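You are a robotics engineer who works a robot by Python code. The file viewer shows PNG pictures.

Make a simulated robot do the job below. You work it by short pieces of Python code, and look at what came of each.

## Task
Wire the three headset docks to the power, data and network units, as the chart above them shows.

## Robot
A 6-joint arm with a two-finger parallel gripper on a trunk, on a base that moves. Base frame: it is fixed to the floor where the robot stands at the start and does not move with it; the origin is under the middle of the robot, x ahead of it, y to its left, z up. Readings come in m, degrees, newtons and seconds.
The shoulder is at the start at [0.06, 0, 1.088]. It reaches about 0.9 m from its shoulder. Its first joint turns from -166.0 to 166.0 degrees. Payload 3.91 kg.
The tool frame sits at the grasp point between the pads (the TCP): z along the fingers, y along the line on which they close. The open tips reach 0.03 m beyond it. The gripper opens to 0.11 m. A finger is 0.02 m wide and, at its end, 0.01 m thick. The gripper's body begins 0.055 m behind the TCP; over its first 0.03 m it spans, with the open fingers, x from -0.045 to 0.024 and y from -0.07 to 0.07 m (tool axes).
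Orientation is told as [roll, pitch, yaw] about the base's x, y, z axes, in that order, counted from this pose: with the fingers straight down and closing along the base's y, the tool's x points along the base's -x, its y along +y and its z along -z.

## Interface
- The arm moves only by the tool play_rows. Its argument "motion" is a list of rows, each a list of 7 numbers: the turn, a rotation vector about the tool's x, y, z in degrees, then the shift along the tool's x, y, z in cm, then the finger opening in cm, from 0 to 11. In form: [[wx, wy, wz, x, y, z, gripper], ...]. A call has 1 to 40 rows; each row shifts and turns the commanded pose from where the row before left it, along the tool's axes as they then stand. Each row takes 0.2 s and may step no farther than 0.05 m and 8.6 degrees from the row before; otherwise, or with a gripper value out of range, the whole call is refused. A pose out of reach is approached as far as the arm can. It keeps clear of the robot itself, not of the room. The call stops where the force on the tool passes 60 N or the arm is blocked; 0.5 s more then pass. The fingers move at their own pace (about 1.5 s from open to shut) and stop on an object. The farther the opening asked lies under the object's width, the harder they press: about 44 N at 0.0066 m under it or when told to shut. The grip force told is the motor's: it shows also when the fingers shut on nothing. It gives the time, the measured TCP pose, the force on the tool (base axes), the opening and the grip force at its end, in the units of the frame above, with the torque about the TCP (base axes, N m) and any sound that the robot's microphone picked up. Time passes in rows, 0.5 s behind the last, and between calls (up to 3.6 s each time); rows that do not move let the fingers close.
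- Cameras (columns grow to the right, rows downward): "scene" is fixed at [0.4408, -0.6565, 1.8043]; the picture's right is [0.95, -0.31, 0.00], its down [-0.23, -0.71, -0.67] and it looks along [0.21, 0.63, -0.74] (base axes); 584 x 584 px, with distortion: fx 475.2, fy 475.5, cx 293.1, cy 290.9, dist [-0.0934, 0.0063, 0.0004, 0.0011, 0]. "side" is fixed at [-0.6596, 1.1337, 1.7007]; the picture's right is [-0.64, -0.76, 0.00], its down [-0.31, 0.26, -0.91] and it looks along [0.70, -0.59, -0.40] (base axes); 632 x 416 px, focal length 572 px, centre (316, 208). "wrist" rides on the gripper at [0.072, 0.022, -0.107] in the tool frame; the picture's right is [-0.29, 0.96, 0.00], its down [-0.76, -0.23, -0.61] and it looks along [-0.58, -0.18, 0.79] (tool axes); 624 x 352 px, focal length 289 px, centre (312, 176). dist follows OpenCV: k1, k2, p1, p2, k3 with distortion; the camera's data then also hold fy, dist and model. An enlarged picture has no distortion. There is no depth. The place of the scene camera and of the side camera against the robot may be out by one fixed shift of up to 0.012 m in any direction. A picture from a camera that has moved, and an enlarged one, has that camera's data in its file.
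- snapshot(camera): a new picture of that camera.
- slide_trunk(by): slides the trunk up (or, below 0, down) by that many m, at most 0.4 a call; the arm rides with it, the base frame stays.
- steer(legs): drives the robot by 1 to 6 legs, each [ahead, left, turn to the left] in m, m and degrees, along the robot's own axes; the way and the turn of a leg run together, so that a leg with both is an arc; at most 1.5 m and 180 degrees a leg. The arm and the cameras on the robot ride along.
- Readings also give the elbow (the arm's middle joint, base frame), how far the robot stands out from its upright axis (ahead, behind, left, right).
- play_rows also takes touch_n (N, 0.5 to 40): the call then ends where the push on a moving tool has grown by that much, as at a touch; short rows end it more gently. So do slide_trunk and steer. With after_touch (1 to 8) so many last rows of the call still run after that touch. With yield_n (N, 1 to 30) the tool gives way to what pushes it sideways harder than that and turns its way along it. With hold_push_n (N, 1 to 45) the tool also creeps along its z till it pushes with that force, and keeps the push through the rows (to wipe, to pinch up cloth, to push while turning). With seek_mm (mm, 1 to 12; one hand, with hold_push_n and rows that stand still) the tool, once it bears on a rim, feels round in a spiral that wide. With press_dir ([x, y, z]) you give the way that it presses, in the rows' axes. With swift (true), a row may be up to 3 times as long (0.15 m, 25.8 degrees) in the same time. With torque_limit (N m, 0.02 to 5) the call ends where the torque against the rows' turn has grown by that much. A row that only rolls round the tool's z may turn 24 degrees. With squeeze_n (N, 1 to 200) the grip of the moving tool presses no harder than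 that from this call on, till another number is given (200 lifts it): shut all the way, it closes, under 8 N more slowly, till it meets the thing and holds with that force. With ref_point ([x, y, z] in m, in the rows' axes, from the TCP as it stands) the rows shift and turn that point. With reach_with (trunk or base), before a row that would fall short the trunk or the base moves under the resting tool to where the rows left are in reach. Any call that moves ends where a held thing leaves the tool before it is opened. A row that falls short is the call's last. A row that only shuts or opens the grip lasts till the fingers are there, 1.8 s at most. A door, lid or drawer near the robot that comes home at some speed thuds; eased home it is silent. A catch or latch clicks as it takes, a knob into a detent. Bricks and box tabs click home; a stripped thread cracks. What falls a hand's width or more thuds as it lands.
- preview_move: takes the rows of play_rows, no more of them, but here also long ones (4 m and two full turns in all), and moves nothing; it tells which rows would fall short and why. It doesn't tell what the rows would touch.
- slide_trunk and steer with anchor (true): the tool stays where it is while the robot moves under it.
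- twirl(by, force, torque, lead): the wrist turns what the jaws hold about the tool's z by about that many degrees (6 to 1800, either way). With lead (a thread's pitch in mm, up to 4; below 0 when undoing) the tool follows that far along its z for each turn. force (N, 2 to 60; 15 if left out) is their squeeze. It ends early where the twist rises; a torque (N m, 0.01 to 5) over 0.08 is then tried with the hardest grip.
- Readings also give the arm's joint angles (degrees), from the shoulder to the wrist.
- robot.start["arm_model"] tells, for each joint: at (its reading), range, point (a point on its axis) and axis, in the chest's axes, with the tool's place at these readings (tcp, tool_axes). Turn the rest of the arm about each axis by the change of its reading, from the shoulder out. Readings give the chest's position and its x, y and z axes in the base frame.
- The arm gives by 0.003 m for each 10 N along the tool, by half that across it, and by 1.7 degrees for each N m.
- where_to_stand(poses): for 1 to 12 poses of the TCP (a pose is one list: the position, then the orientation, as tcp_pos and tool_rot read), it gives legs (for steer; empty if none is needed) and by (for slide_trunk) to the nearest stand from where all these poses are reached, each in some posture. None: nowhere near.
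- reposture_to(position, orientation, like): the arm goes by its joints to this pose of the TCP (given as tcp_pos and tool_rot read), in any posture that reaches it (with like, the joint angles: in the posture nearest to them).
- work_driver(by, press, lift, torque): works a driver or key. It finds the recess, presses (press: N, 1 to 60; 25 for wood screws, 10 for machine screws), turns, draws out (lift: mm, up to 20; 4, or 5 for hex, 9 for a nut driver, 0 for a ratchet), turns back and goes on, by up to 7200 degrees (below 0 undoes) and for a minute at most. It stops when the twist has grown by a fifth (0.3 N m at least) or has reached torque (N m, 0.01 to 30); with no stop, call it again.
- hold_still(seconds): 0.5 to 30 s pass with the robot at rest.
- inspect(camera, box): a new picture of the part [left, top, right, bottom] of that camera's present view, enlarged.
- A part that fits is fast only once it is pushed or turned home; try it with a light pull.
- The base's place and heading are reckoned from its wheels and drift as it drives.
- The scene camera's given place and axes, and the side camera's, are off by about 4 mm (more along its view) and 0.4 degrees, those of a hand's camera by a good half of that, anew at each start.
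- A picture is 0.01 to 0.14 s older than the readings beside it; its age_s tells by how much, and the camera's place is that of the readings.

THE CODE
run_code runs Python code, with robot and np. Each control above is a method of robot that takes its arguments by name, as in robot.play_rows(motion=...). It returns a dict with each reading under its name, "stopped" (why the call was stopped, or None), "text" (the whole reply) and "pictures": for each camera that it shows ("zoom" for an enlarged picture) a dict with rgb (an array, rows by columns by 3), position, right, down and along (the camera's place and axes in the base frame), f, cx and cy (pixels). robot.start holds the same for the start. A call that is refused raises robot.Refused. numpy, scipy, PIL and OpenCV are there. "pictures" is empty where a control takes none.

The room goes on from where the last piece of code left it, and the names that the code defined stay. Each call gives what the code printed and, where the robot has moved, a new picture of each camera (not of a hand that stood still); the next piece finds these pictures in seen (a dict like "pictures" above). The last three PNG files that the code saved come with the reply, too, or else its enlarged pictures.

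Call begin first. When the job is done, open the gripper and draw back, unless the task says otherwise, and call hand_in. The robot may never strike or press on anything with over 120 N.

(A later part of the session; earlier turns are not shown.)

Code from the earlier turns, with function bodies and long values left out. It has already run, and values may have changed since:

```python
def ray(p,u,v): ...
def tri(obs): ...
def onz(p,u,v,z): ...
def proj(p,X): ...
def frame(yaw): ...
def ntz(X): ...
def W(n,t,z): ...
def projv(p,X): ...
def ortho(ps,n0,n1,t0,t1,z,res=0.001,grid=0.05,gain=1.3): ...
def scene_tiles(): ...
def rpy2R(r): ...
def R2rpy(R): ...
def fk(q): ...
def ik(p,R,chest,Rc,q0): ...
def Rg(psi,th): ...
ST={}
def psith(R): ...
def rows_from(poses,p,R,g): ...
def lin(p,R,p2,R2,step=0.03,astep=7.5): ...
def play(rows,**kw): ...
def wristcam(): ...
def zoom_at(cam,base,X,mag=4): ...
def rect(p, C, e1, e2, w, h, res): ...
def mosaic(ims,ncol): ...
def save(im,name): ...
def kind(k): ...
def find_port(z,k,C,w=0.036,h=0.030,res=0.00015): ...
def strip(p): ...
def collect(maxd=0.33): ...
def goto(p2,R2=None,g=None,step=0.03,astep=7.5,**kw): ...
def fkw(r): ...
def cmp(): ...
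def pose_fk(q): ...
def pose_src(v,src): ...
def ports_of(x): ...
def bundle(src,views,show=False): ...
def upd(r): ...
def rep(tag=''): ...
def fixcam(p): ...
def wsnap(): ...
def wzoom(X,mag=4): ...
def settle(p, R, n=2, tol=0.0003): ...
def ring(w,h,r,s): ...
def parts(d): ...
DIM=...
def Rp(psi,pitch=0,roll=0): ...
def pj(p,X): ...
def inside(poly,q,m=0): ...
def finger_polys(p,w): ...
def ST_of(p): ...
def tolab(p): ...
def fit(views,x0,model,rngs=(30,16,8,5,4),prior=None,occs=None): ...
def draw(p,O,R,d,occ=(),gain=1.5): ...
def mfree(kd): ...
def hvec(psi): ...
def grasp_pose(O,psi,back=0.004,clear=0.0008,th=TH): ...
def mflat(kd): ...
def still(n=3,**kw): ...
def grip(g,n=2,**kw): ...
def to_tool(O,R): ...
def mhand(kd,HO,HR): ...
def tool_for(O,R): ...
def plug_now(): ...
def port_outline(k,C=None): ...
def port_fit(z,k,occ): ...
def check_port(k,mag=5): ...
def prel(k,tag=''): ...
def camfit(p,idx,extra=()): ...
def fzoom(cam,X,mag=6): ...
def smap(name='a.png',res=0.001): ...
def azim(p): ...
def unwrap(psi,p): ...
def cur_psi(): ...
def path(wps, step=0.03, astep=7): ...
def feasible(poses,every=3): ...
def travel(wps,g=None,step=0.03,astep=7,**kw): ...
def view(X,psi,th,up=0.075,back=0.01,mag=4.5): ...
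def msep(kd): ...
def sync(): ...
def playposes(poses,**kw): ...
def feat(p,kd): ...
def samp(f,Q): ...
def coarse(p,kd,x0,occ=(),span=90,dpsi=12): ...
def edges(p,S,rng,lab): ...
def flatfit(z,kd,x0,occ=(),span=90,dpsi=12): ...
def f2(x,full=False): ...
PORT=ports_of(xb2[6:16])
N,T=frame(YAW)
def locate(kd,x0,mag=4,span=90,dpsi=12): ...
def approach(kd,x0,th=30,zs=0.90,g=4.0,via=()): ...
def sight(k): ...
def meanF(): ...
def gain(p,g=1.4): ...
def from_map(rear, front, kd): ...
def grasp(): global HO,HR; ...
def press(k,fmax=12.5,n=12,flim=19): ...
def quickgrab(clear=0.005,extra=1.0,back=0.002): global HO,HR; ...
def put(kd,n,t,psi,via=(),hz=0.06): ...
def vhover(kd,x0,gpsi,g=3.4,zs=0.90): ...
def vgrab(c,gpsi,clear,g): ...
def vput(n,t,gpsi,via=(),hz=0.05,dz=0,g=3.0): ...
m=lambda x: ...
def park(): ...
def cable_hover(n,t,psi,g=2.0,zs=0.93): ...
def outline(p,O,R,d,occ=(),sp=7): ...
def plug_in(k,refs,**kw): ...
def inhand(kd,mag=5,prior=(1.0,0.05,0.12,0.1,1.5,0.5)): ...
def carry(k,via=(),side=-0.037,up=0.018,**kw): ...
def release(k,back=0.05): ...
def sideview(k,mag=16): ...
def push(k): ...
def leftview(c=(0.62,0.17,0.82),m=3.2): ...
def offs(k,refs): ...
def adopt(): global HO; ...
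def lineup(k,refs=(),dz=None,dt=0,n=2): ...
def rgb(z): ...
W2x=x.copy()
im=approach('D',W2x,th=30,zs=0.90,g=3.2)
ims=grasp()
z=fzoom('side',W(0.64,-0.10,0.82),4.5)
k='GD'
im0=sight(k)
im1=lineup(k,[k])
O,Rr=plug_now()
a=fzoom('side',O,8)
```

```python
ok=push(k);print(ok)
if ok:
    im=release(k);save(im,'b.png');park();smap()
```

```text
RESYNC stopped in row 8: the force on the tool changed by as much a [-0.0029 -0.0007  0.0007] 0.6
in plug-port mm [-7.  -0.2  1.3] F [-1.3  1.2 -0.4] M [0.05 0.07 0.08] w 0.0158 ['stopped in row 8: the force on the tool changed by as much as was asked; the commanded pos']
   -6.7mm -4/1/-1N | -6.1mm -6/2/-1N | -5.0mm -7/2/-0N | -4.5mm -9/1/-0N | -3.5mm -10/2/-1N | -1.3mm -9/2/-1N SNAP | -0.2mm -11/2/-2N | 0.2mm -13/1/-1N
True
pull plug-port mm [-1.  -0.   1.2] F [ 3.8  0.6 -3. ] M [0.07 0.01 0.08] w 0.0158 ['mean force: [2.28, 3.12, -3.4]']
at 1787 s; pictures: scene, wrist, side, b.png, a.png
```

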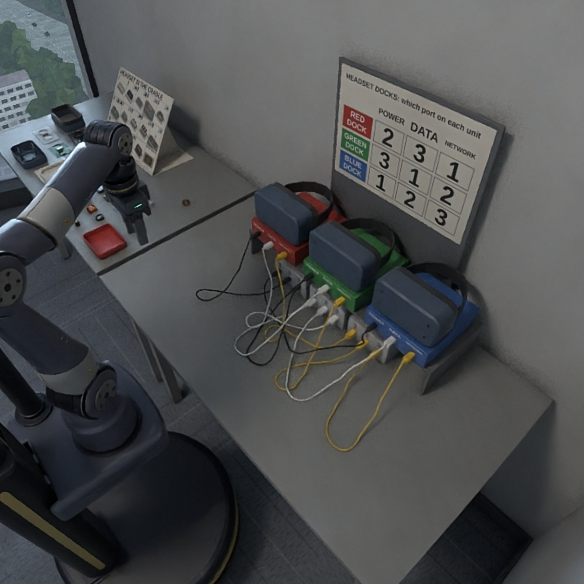

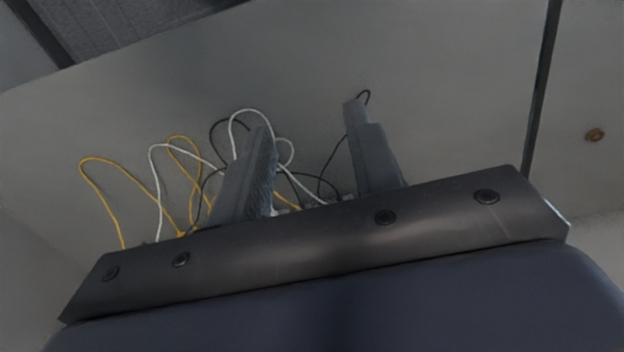

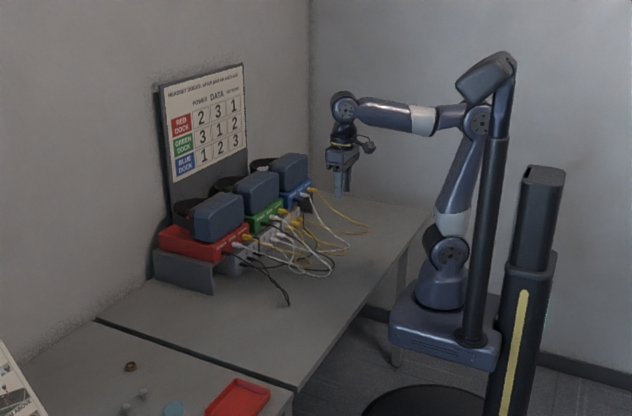

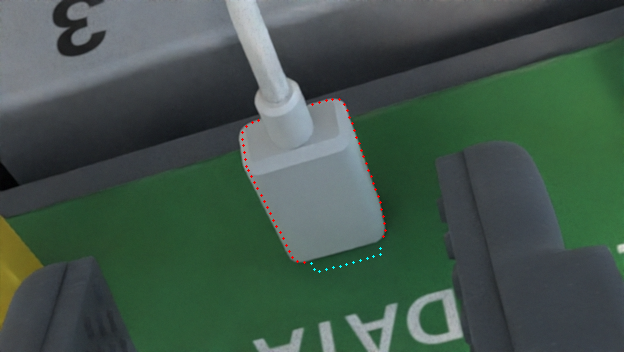

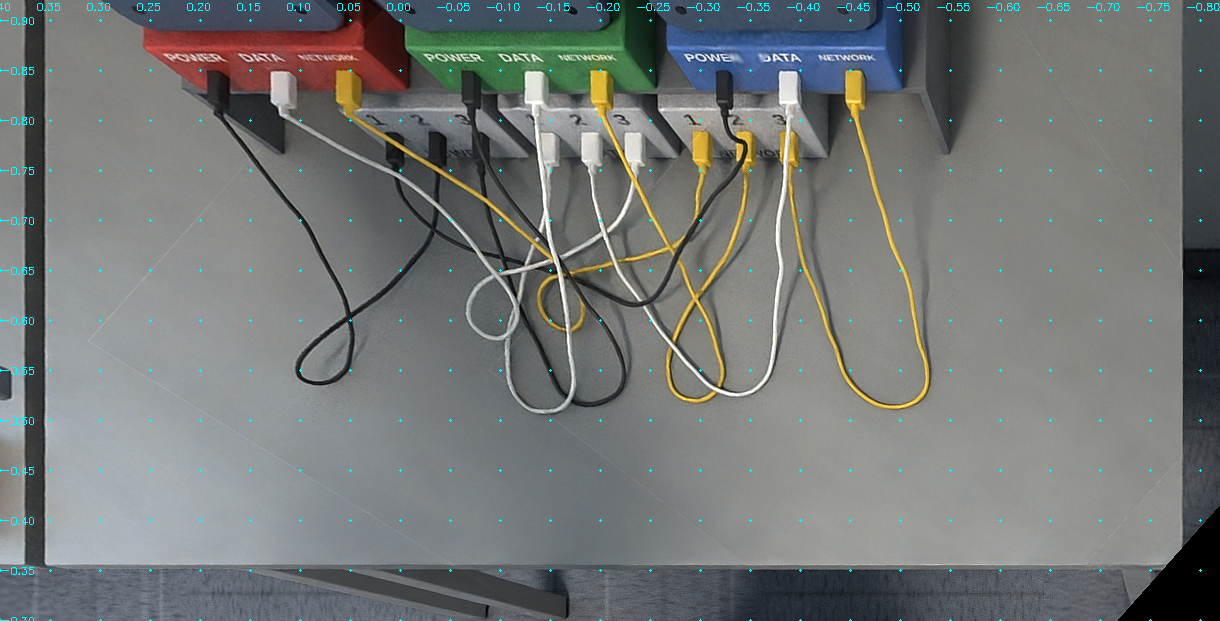

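```python
ims=[]
for ks in (['RP','RD','RN'],['GP','GD','GN'],['BP','BD','BN'],['P1','P2','P3'],['D1','D2','D3'],['N1','N2','N3']):
    z=fzoom('side',PORT[ks[1]]-0.012*N,9);ims.append(z['rgb'])
save(mosaic(ims,2),'a.png')
ims=[]
for ks in (['RP','RD','RN'],['GP','GD','GN'],['BP','BD','BN'],['P1','P2','P3'],['D1','D2','D3'],['N1','N2','N3']):
    z=fzoom('scene',PORT[ks[1]]-0.012*N,9);ims.append(z['rgb'])
save(mosaic(ims,3),'b.png')
z=robot.inspect(camera='scene',box=[320,50,520,250])['pictures']['zoom'];save(z['rgb'],'c.png')
```

```text
at 1787 s; pictures: a.png, b.png, c.png
```

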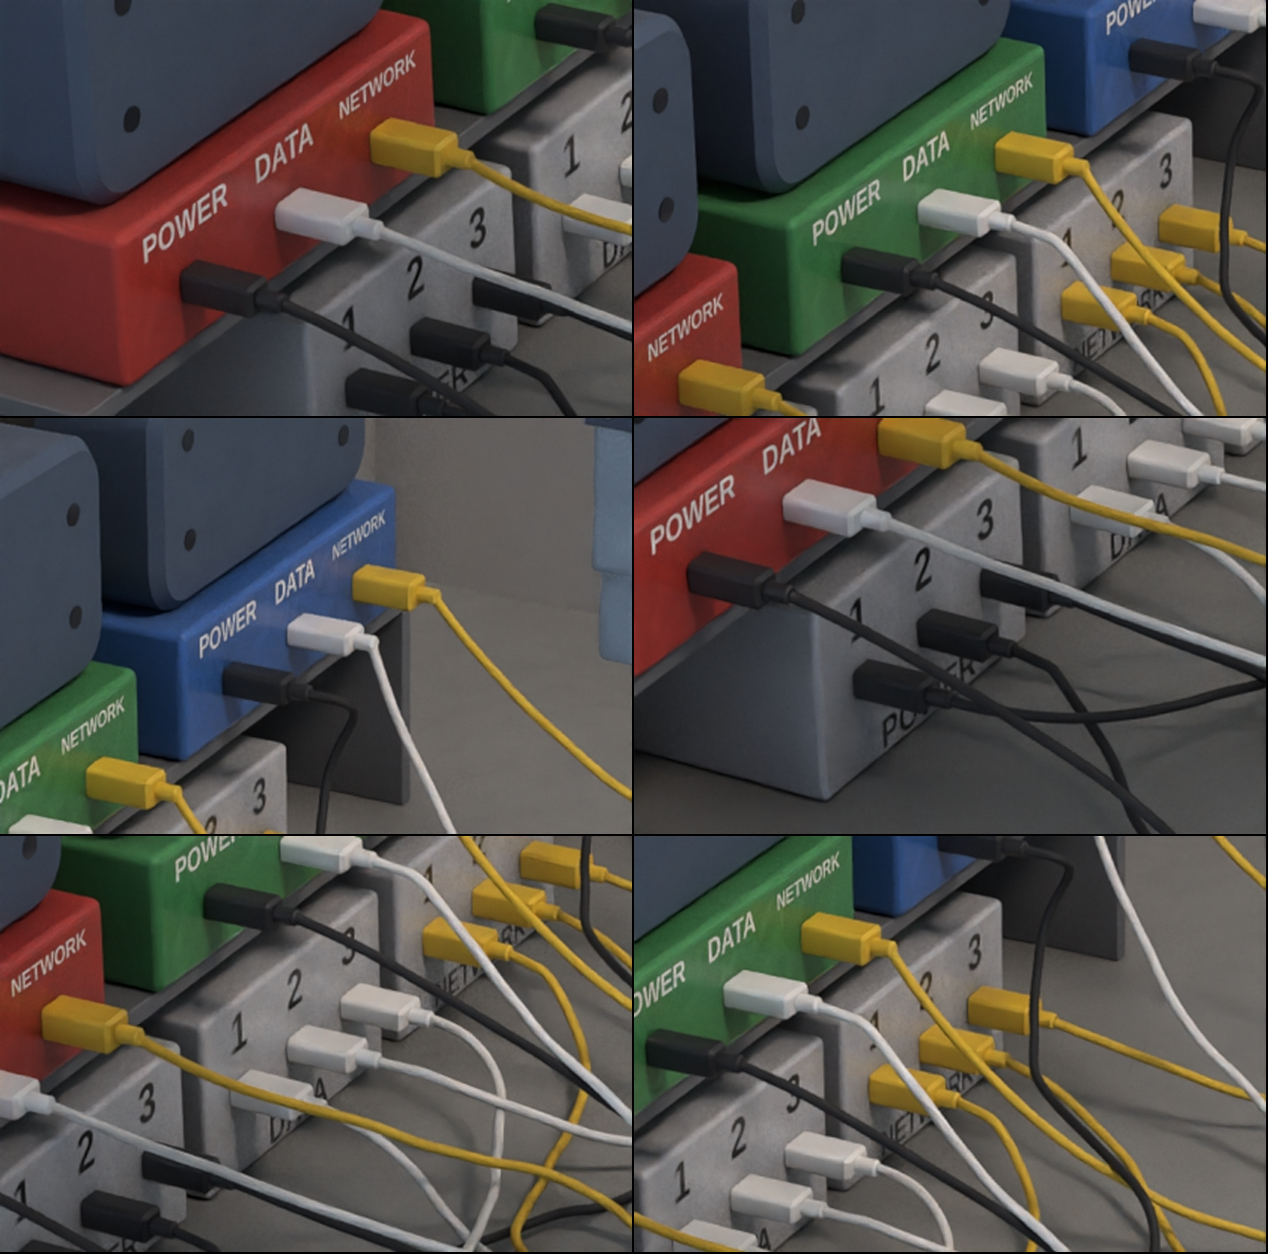

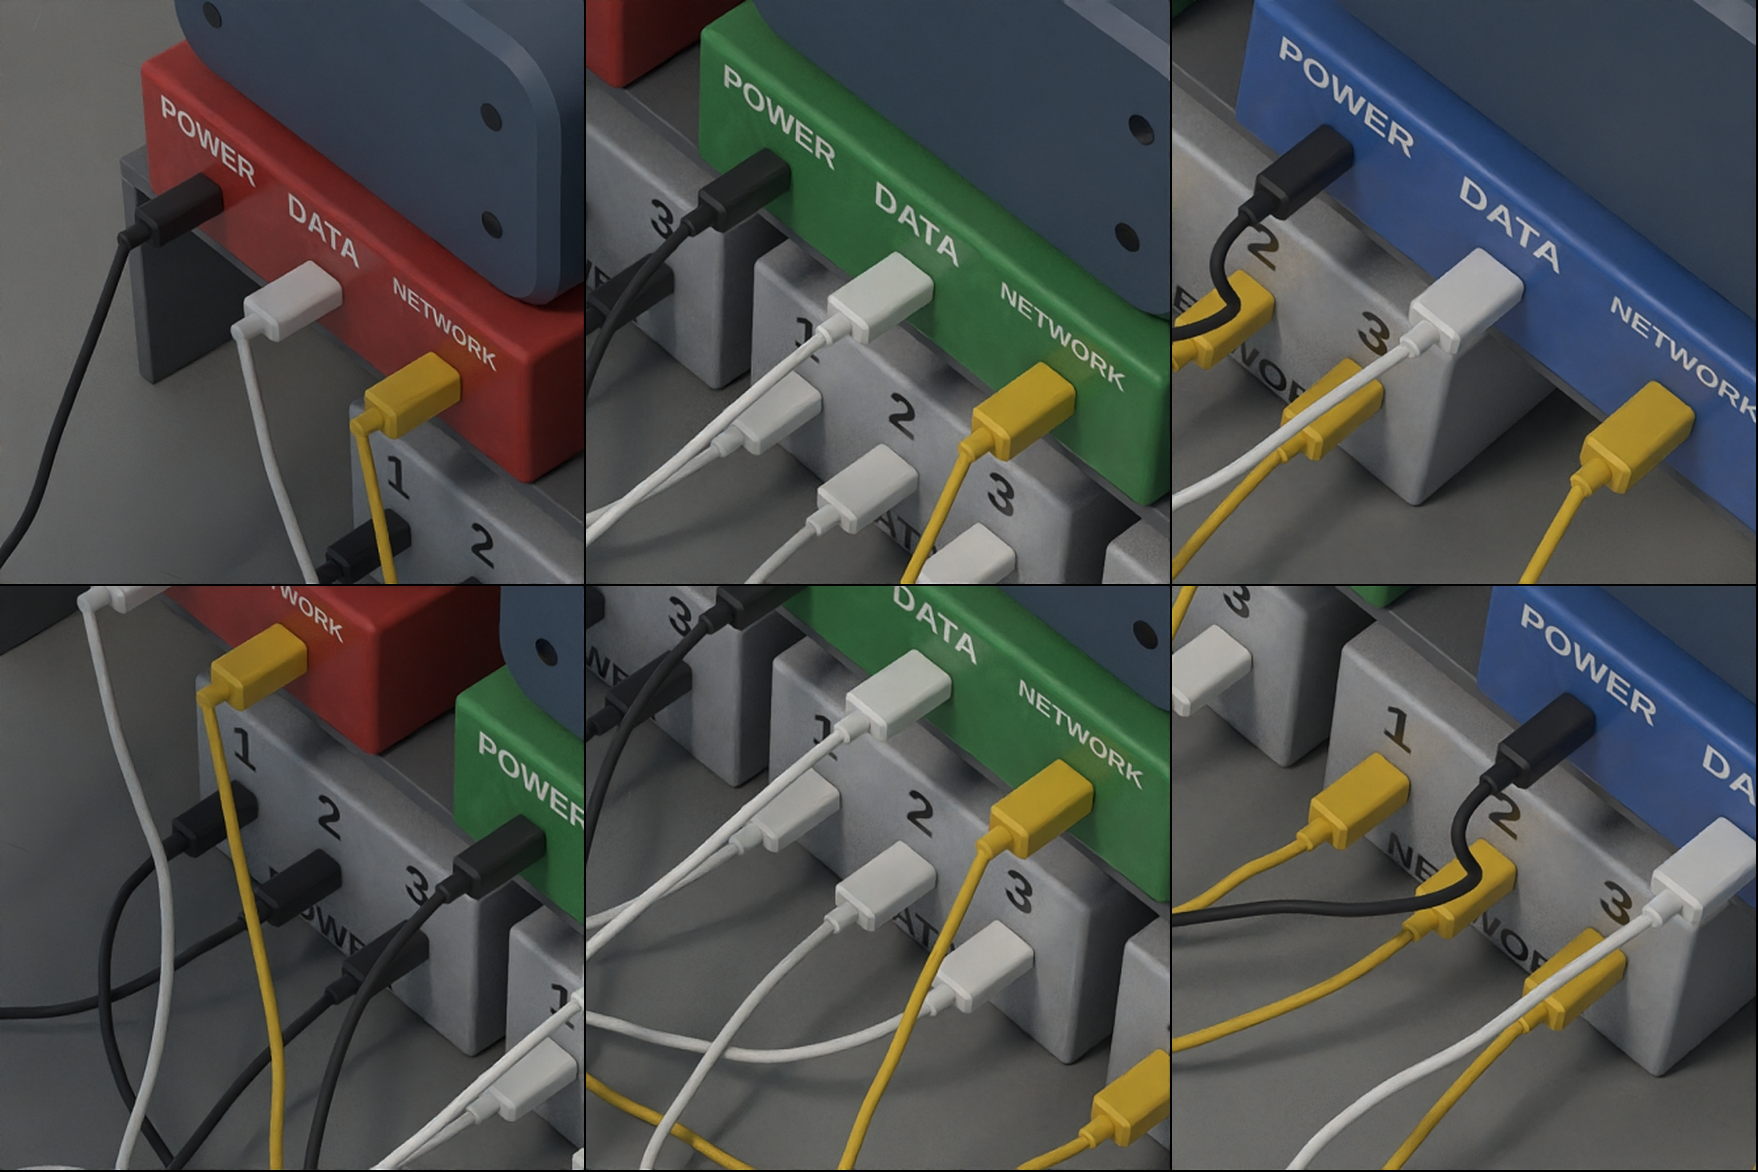

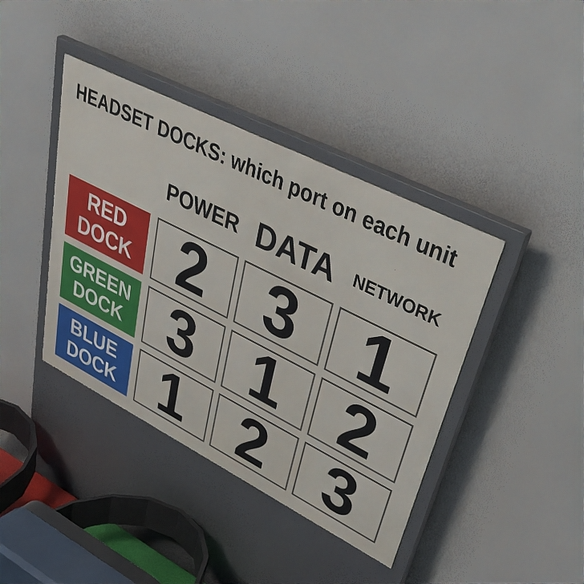

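```python
grip(8,3);r=robot.hold_still(seconds=3);print(r['text'])
s0=robot.start['pictures'];a=robot.snapshot(camera='scene')['pictures']['scene']['rgb'];b=robot.snapshot(camera='side')['pictures']['side']['rgb']
save(mosaic([s0['scene']['rgb'],a],2),'a.png');save(mosaic([s0['side']['rgb'],b],2),'b.png')
z=robot.inspect(camera='scene',box=[185,215,435,465])['pictures']['zoom'];save(z['rgb'],'c.png')
```

```text
time: 1791.8
tcp_pos: [0.359, 0.1779, 1.1481]
tool_rot: [-0.1, -0.1, 23.3]
force: [-0.7, 0.2, 0.8]
mean force: [0.07, 0.03, 0.0]
moment: [0.02, 0.03, 0.03]
gripper_width: 0.0798
grip_force: 0.1
joint angles: [-28.5, -2.3, 0.0, 81.6, 0.0, 100.7, 29.0]
elbow: [0.1548, -0.0883, 1.3206]
trunk travel left (down, up): [-0.398, 0.192]
robot x, y, heading: [0.1267, -0.0755, 24.0]
stands out: [0.368, 0.296, 0.296, 0.296]
chest position: [0.127, -0.0762, 0.9583]
chest axes: [[0.9146, 0.4043, 0.0], [-0.4043, 0.9146, -0.0006], [-0.0002, 0.0006, 1.0]]
at 1792 s; pictures: scene, wrist, side, a.png, b.png, c.png
```

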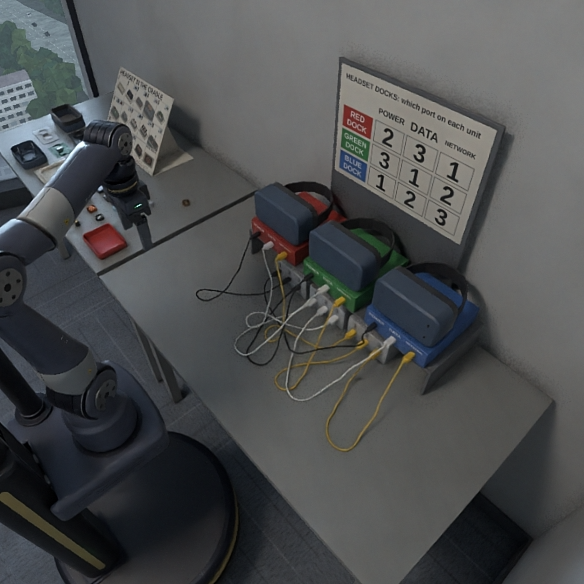

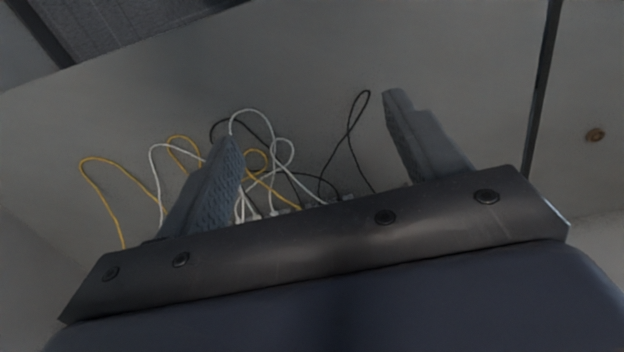

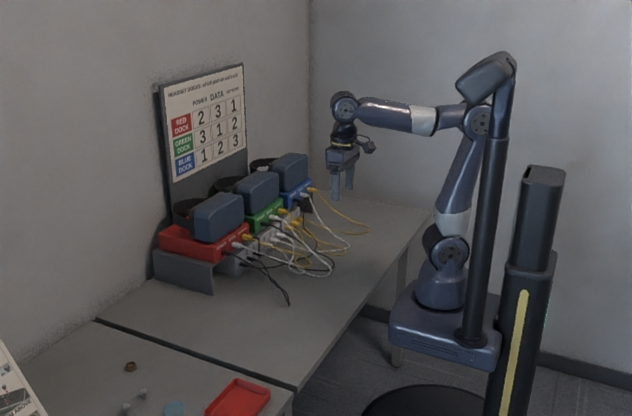

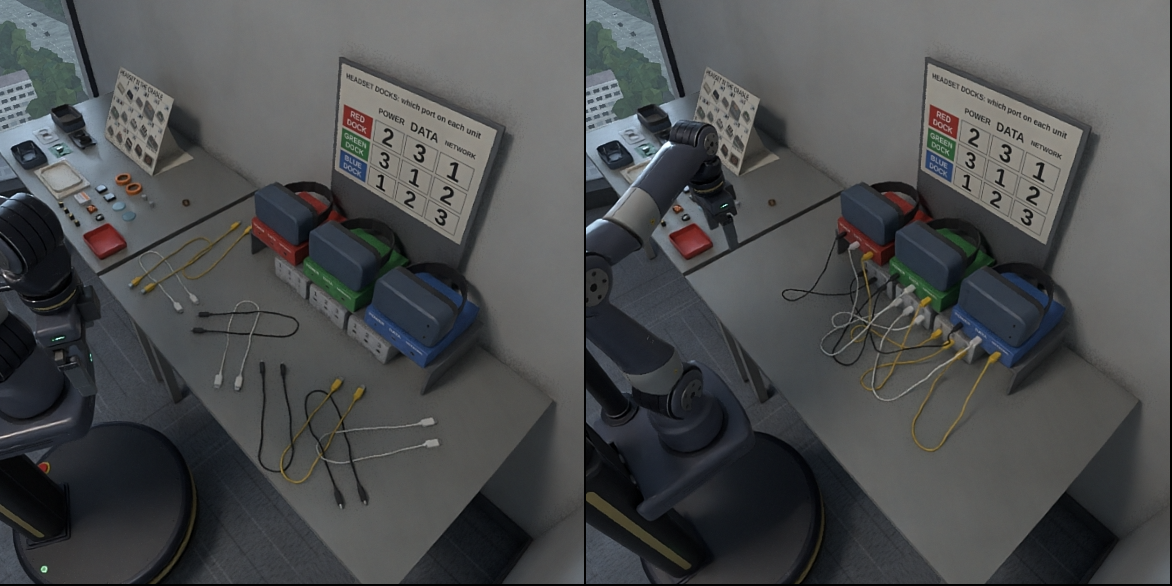

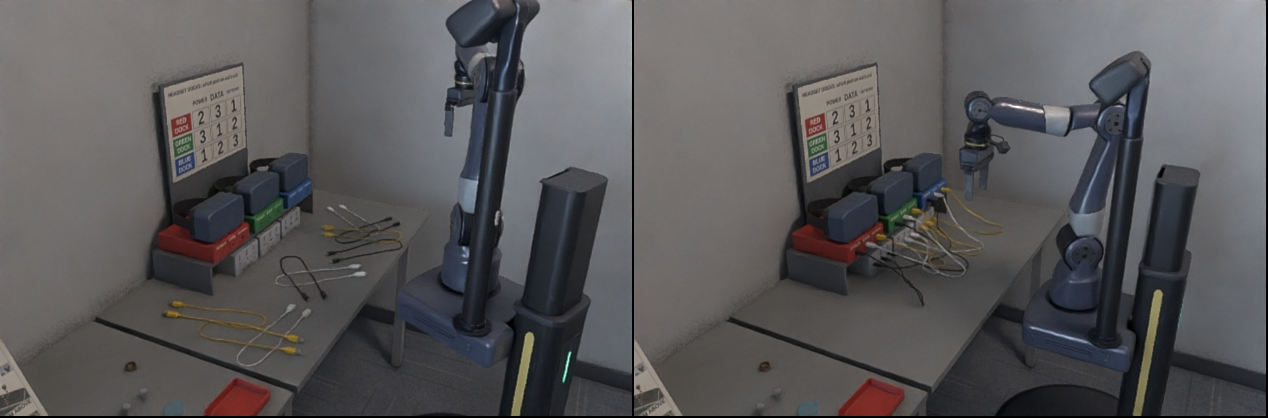

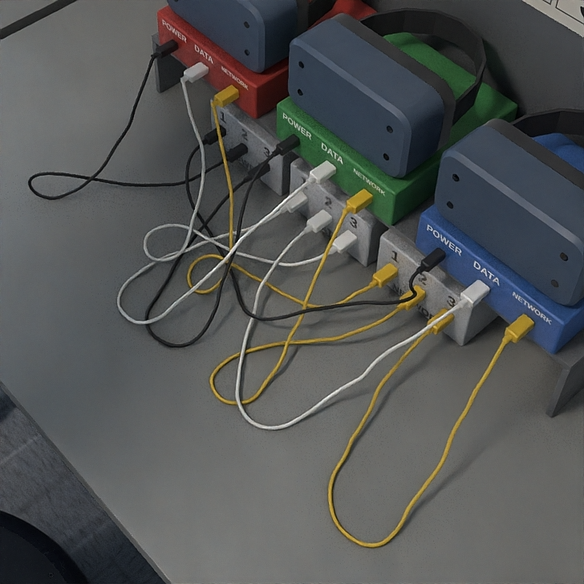

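Request:
hand_in()

```text
Handed in.
```

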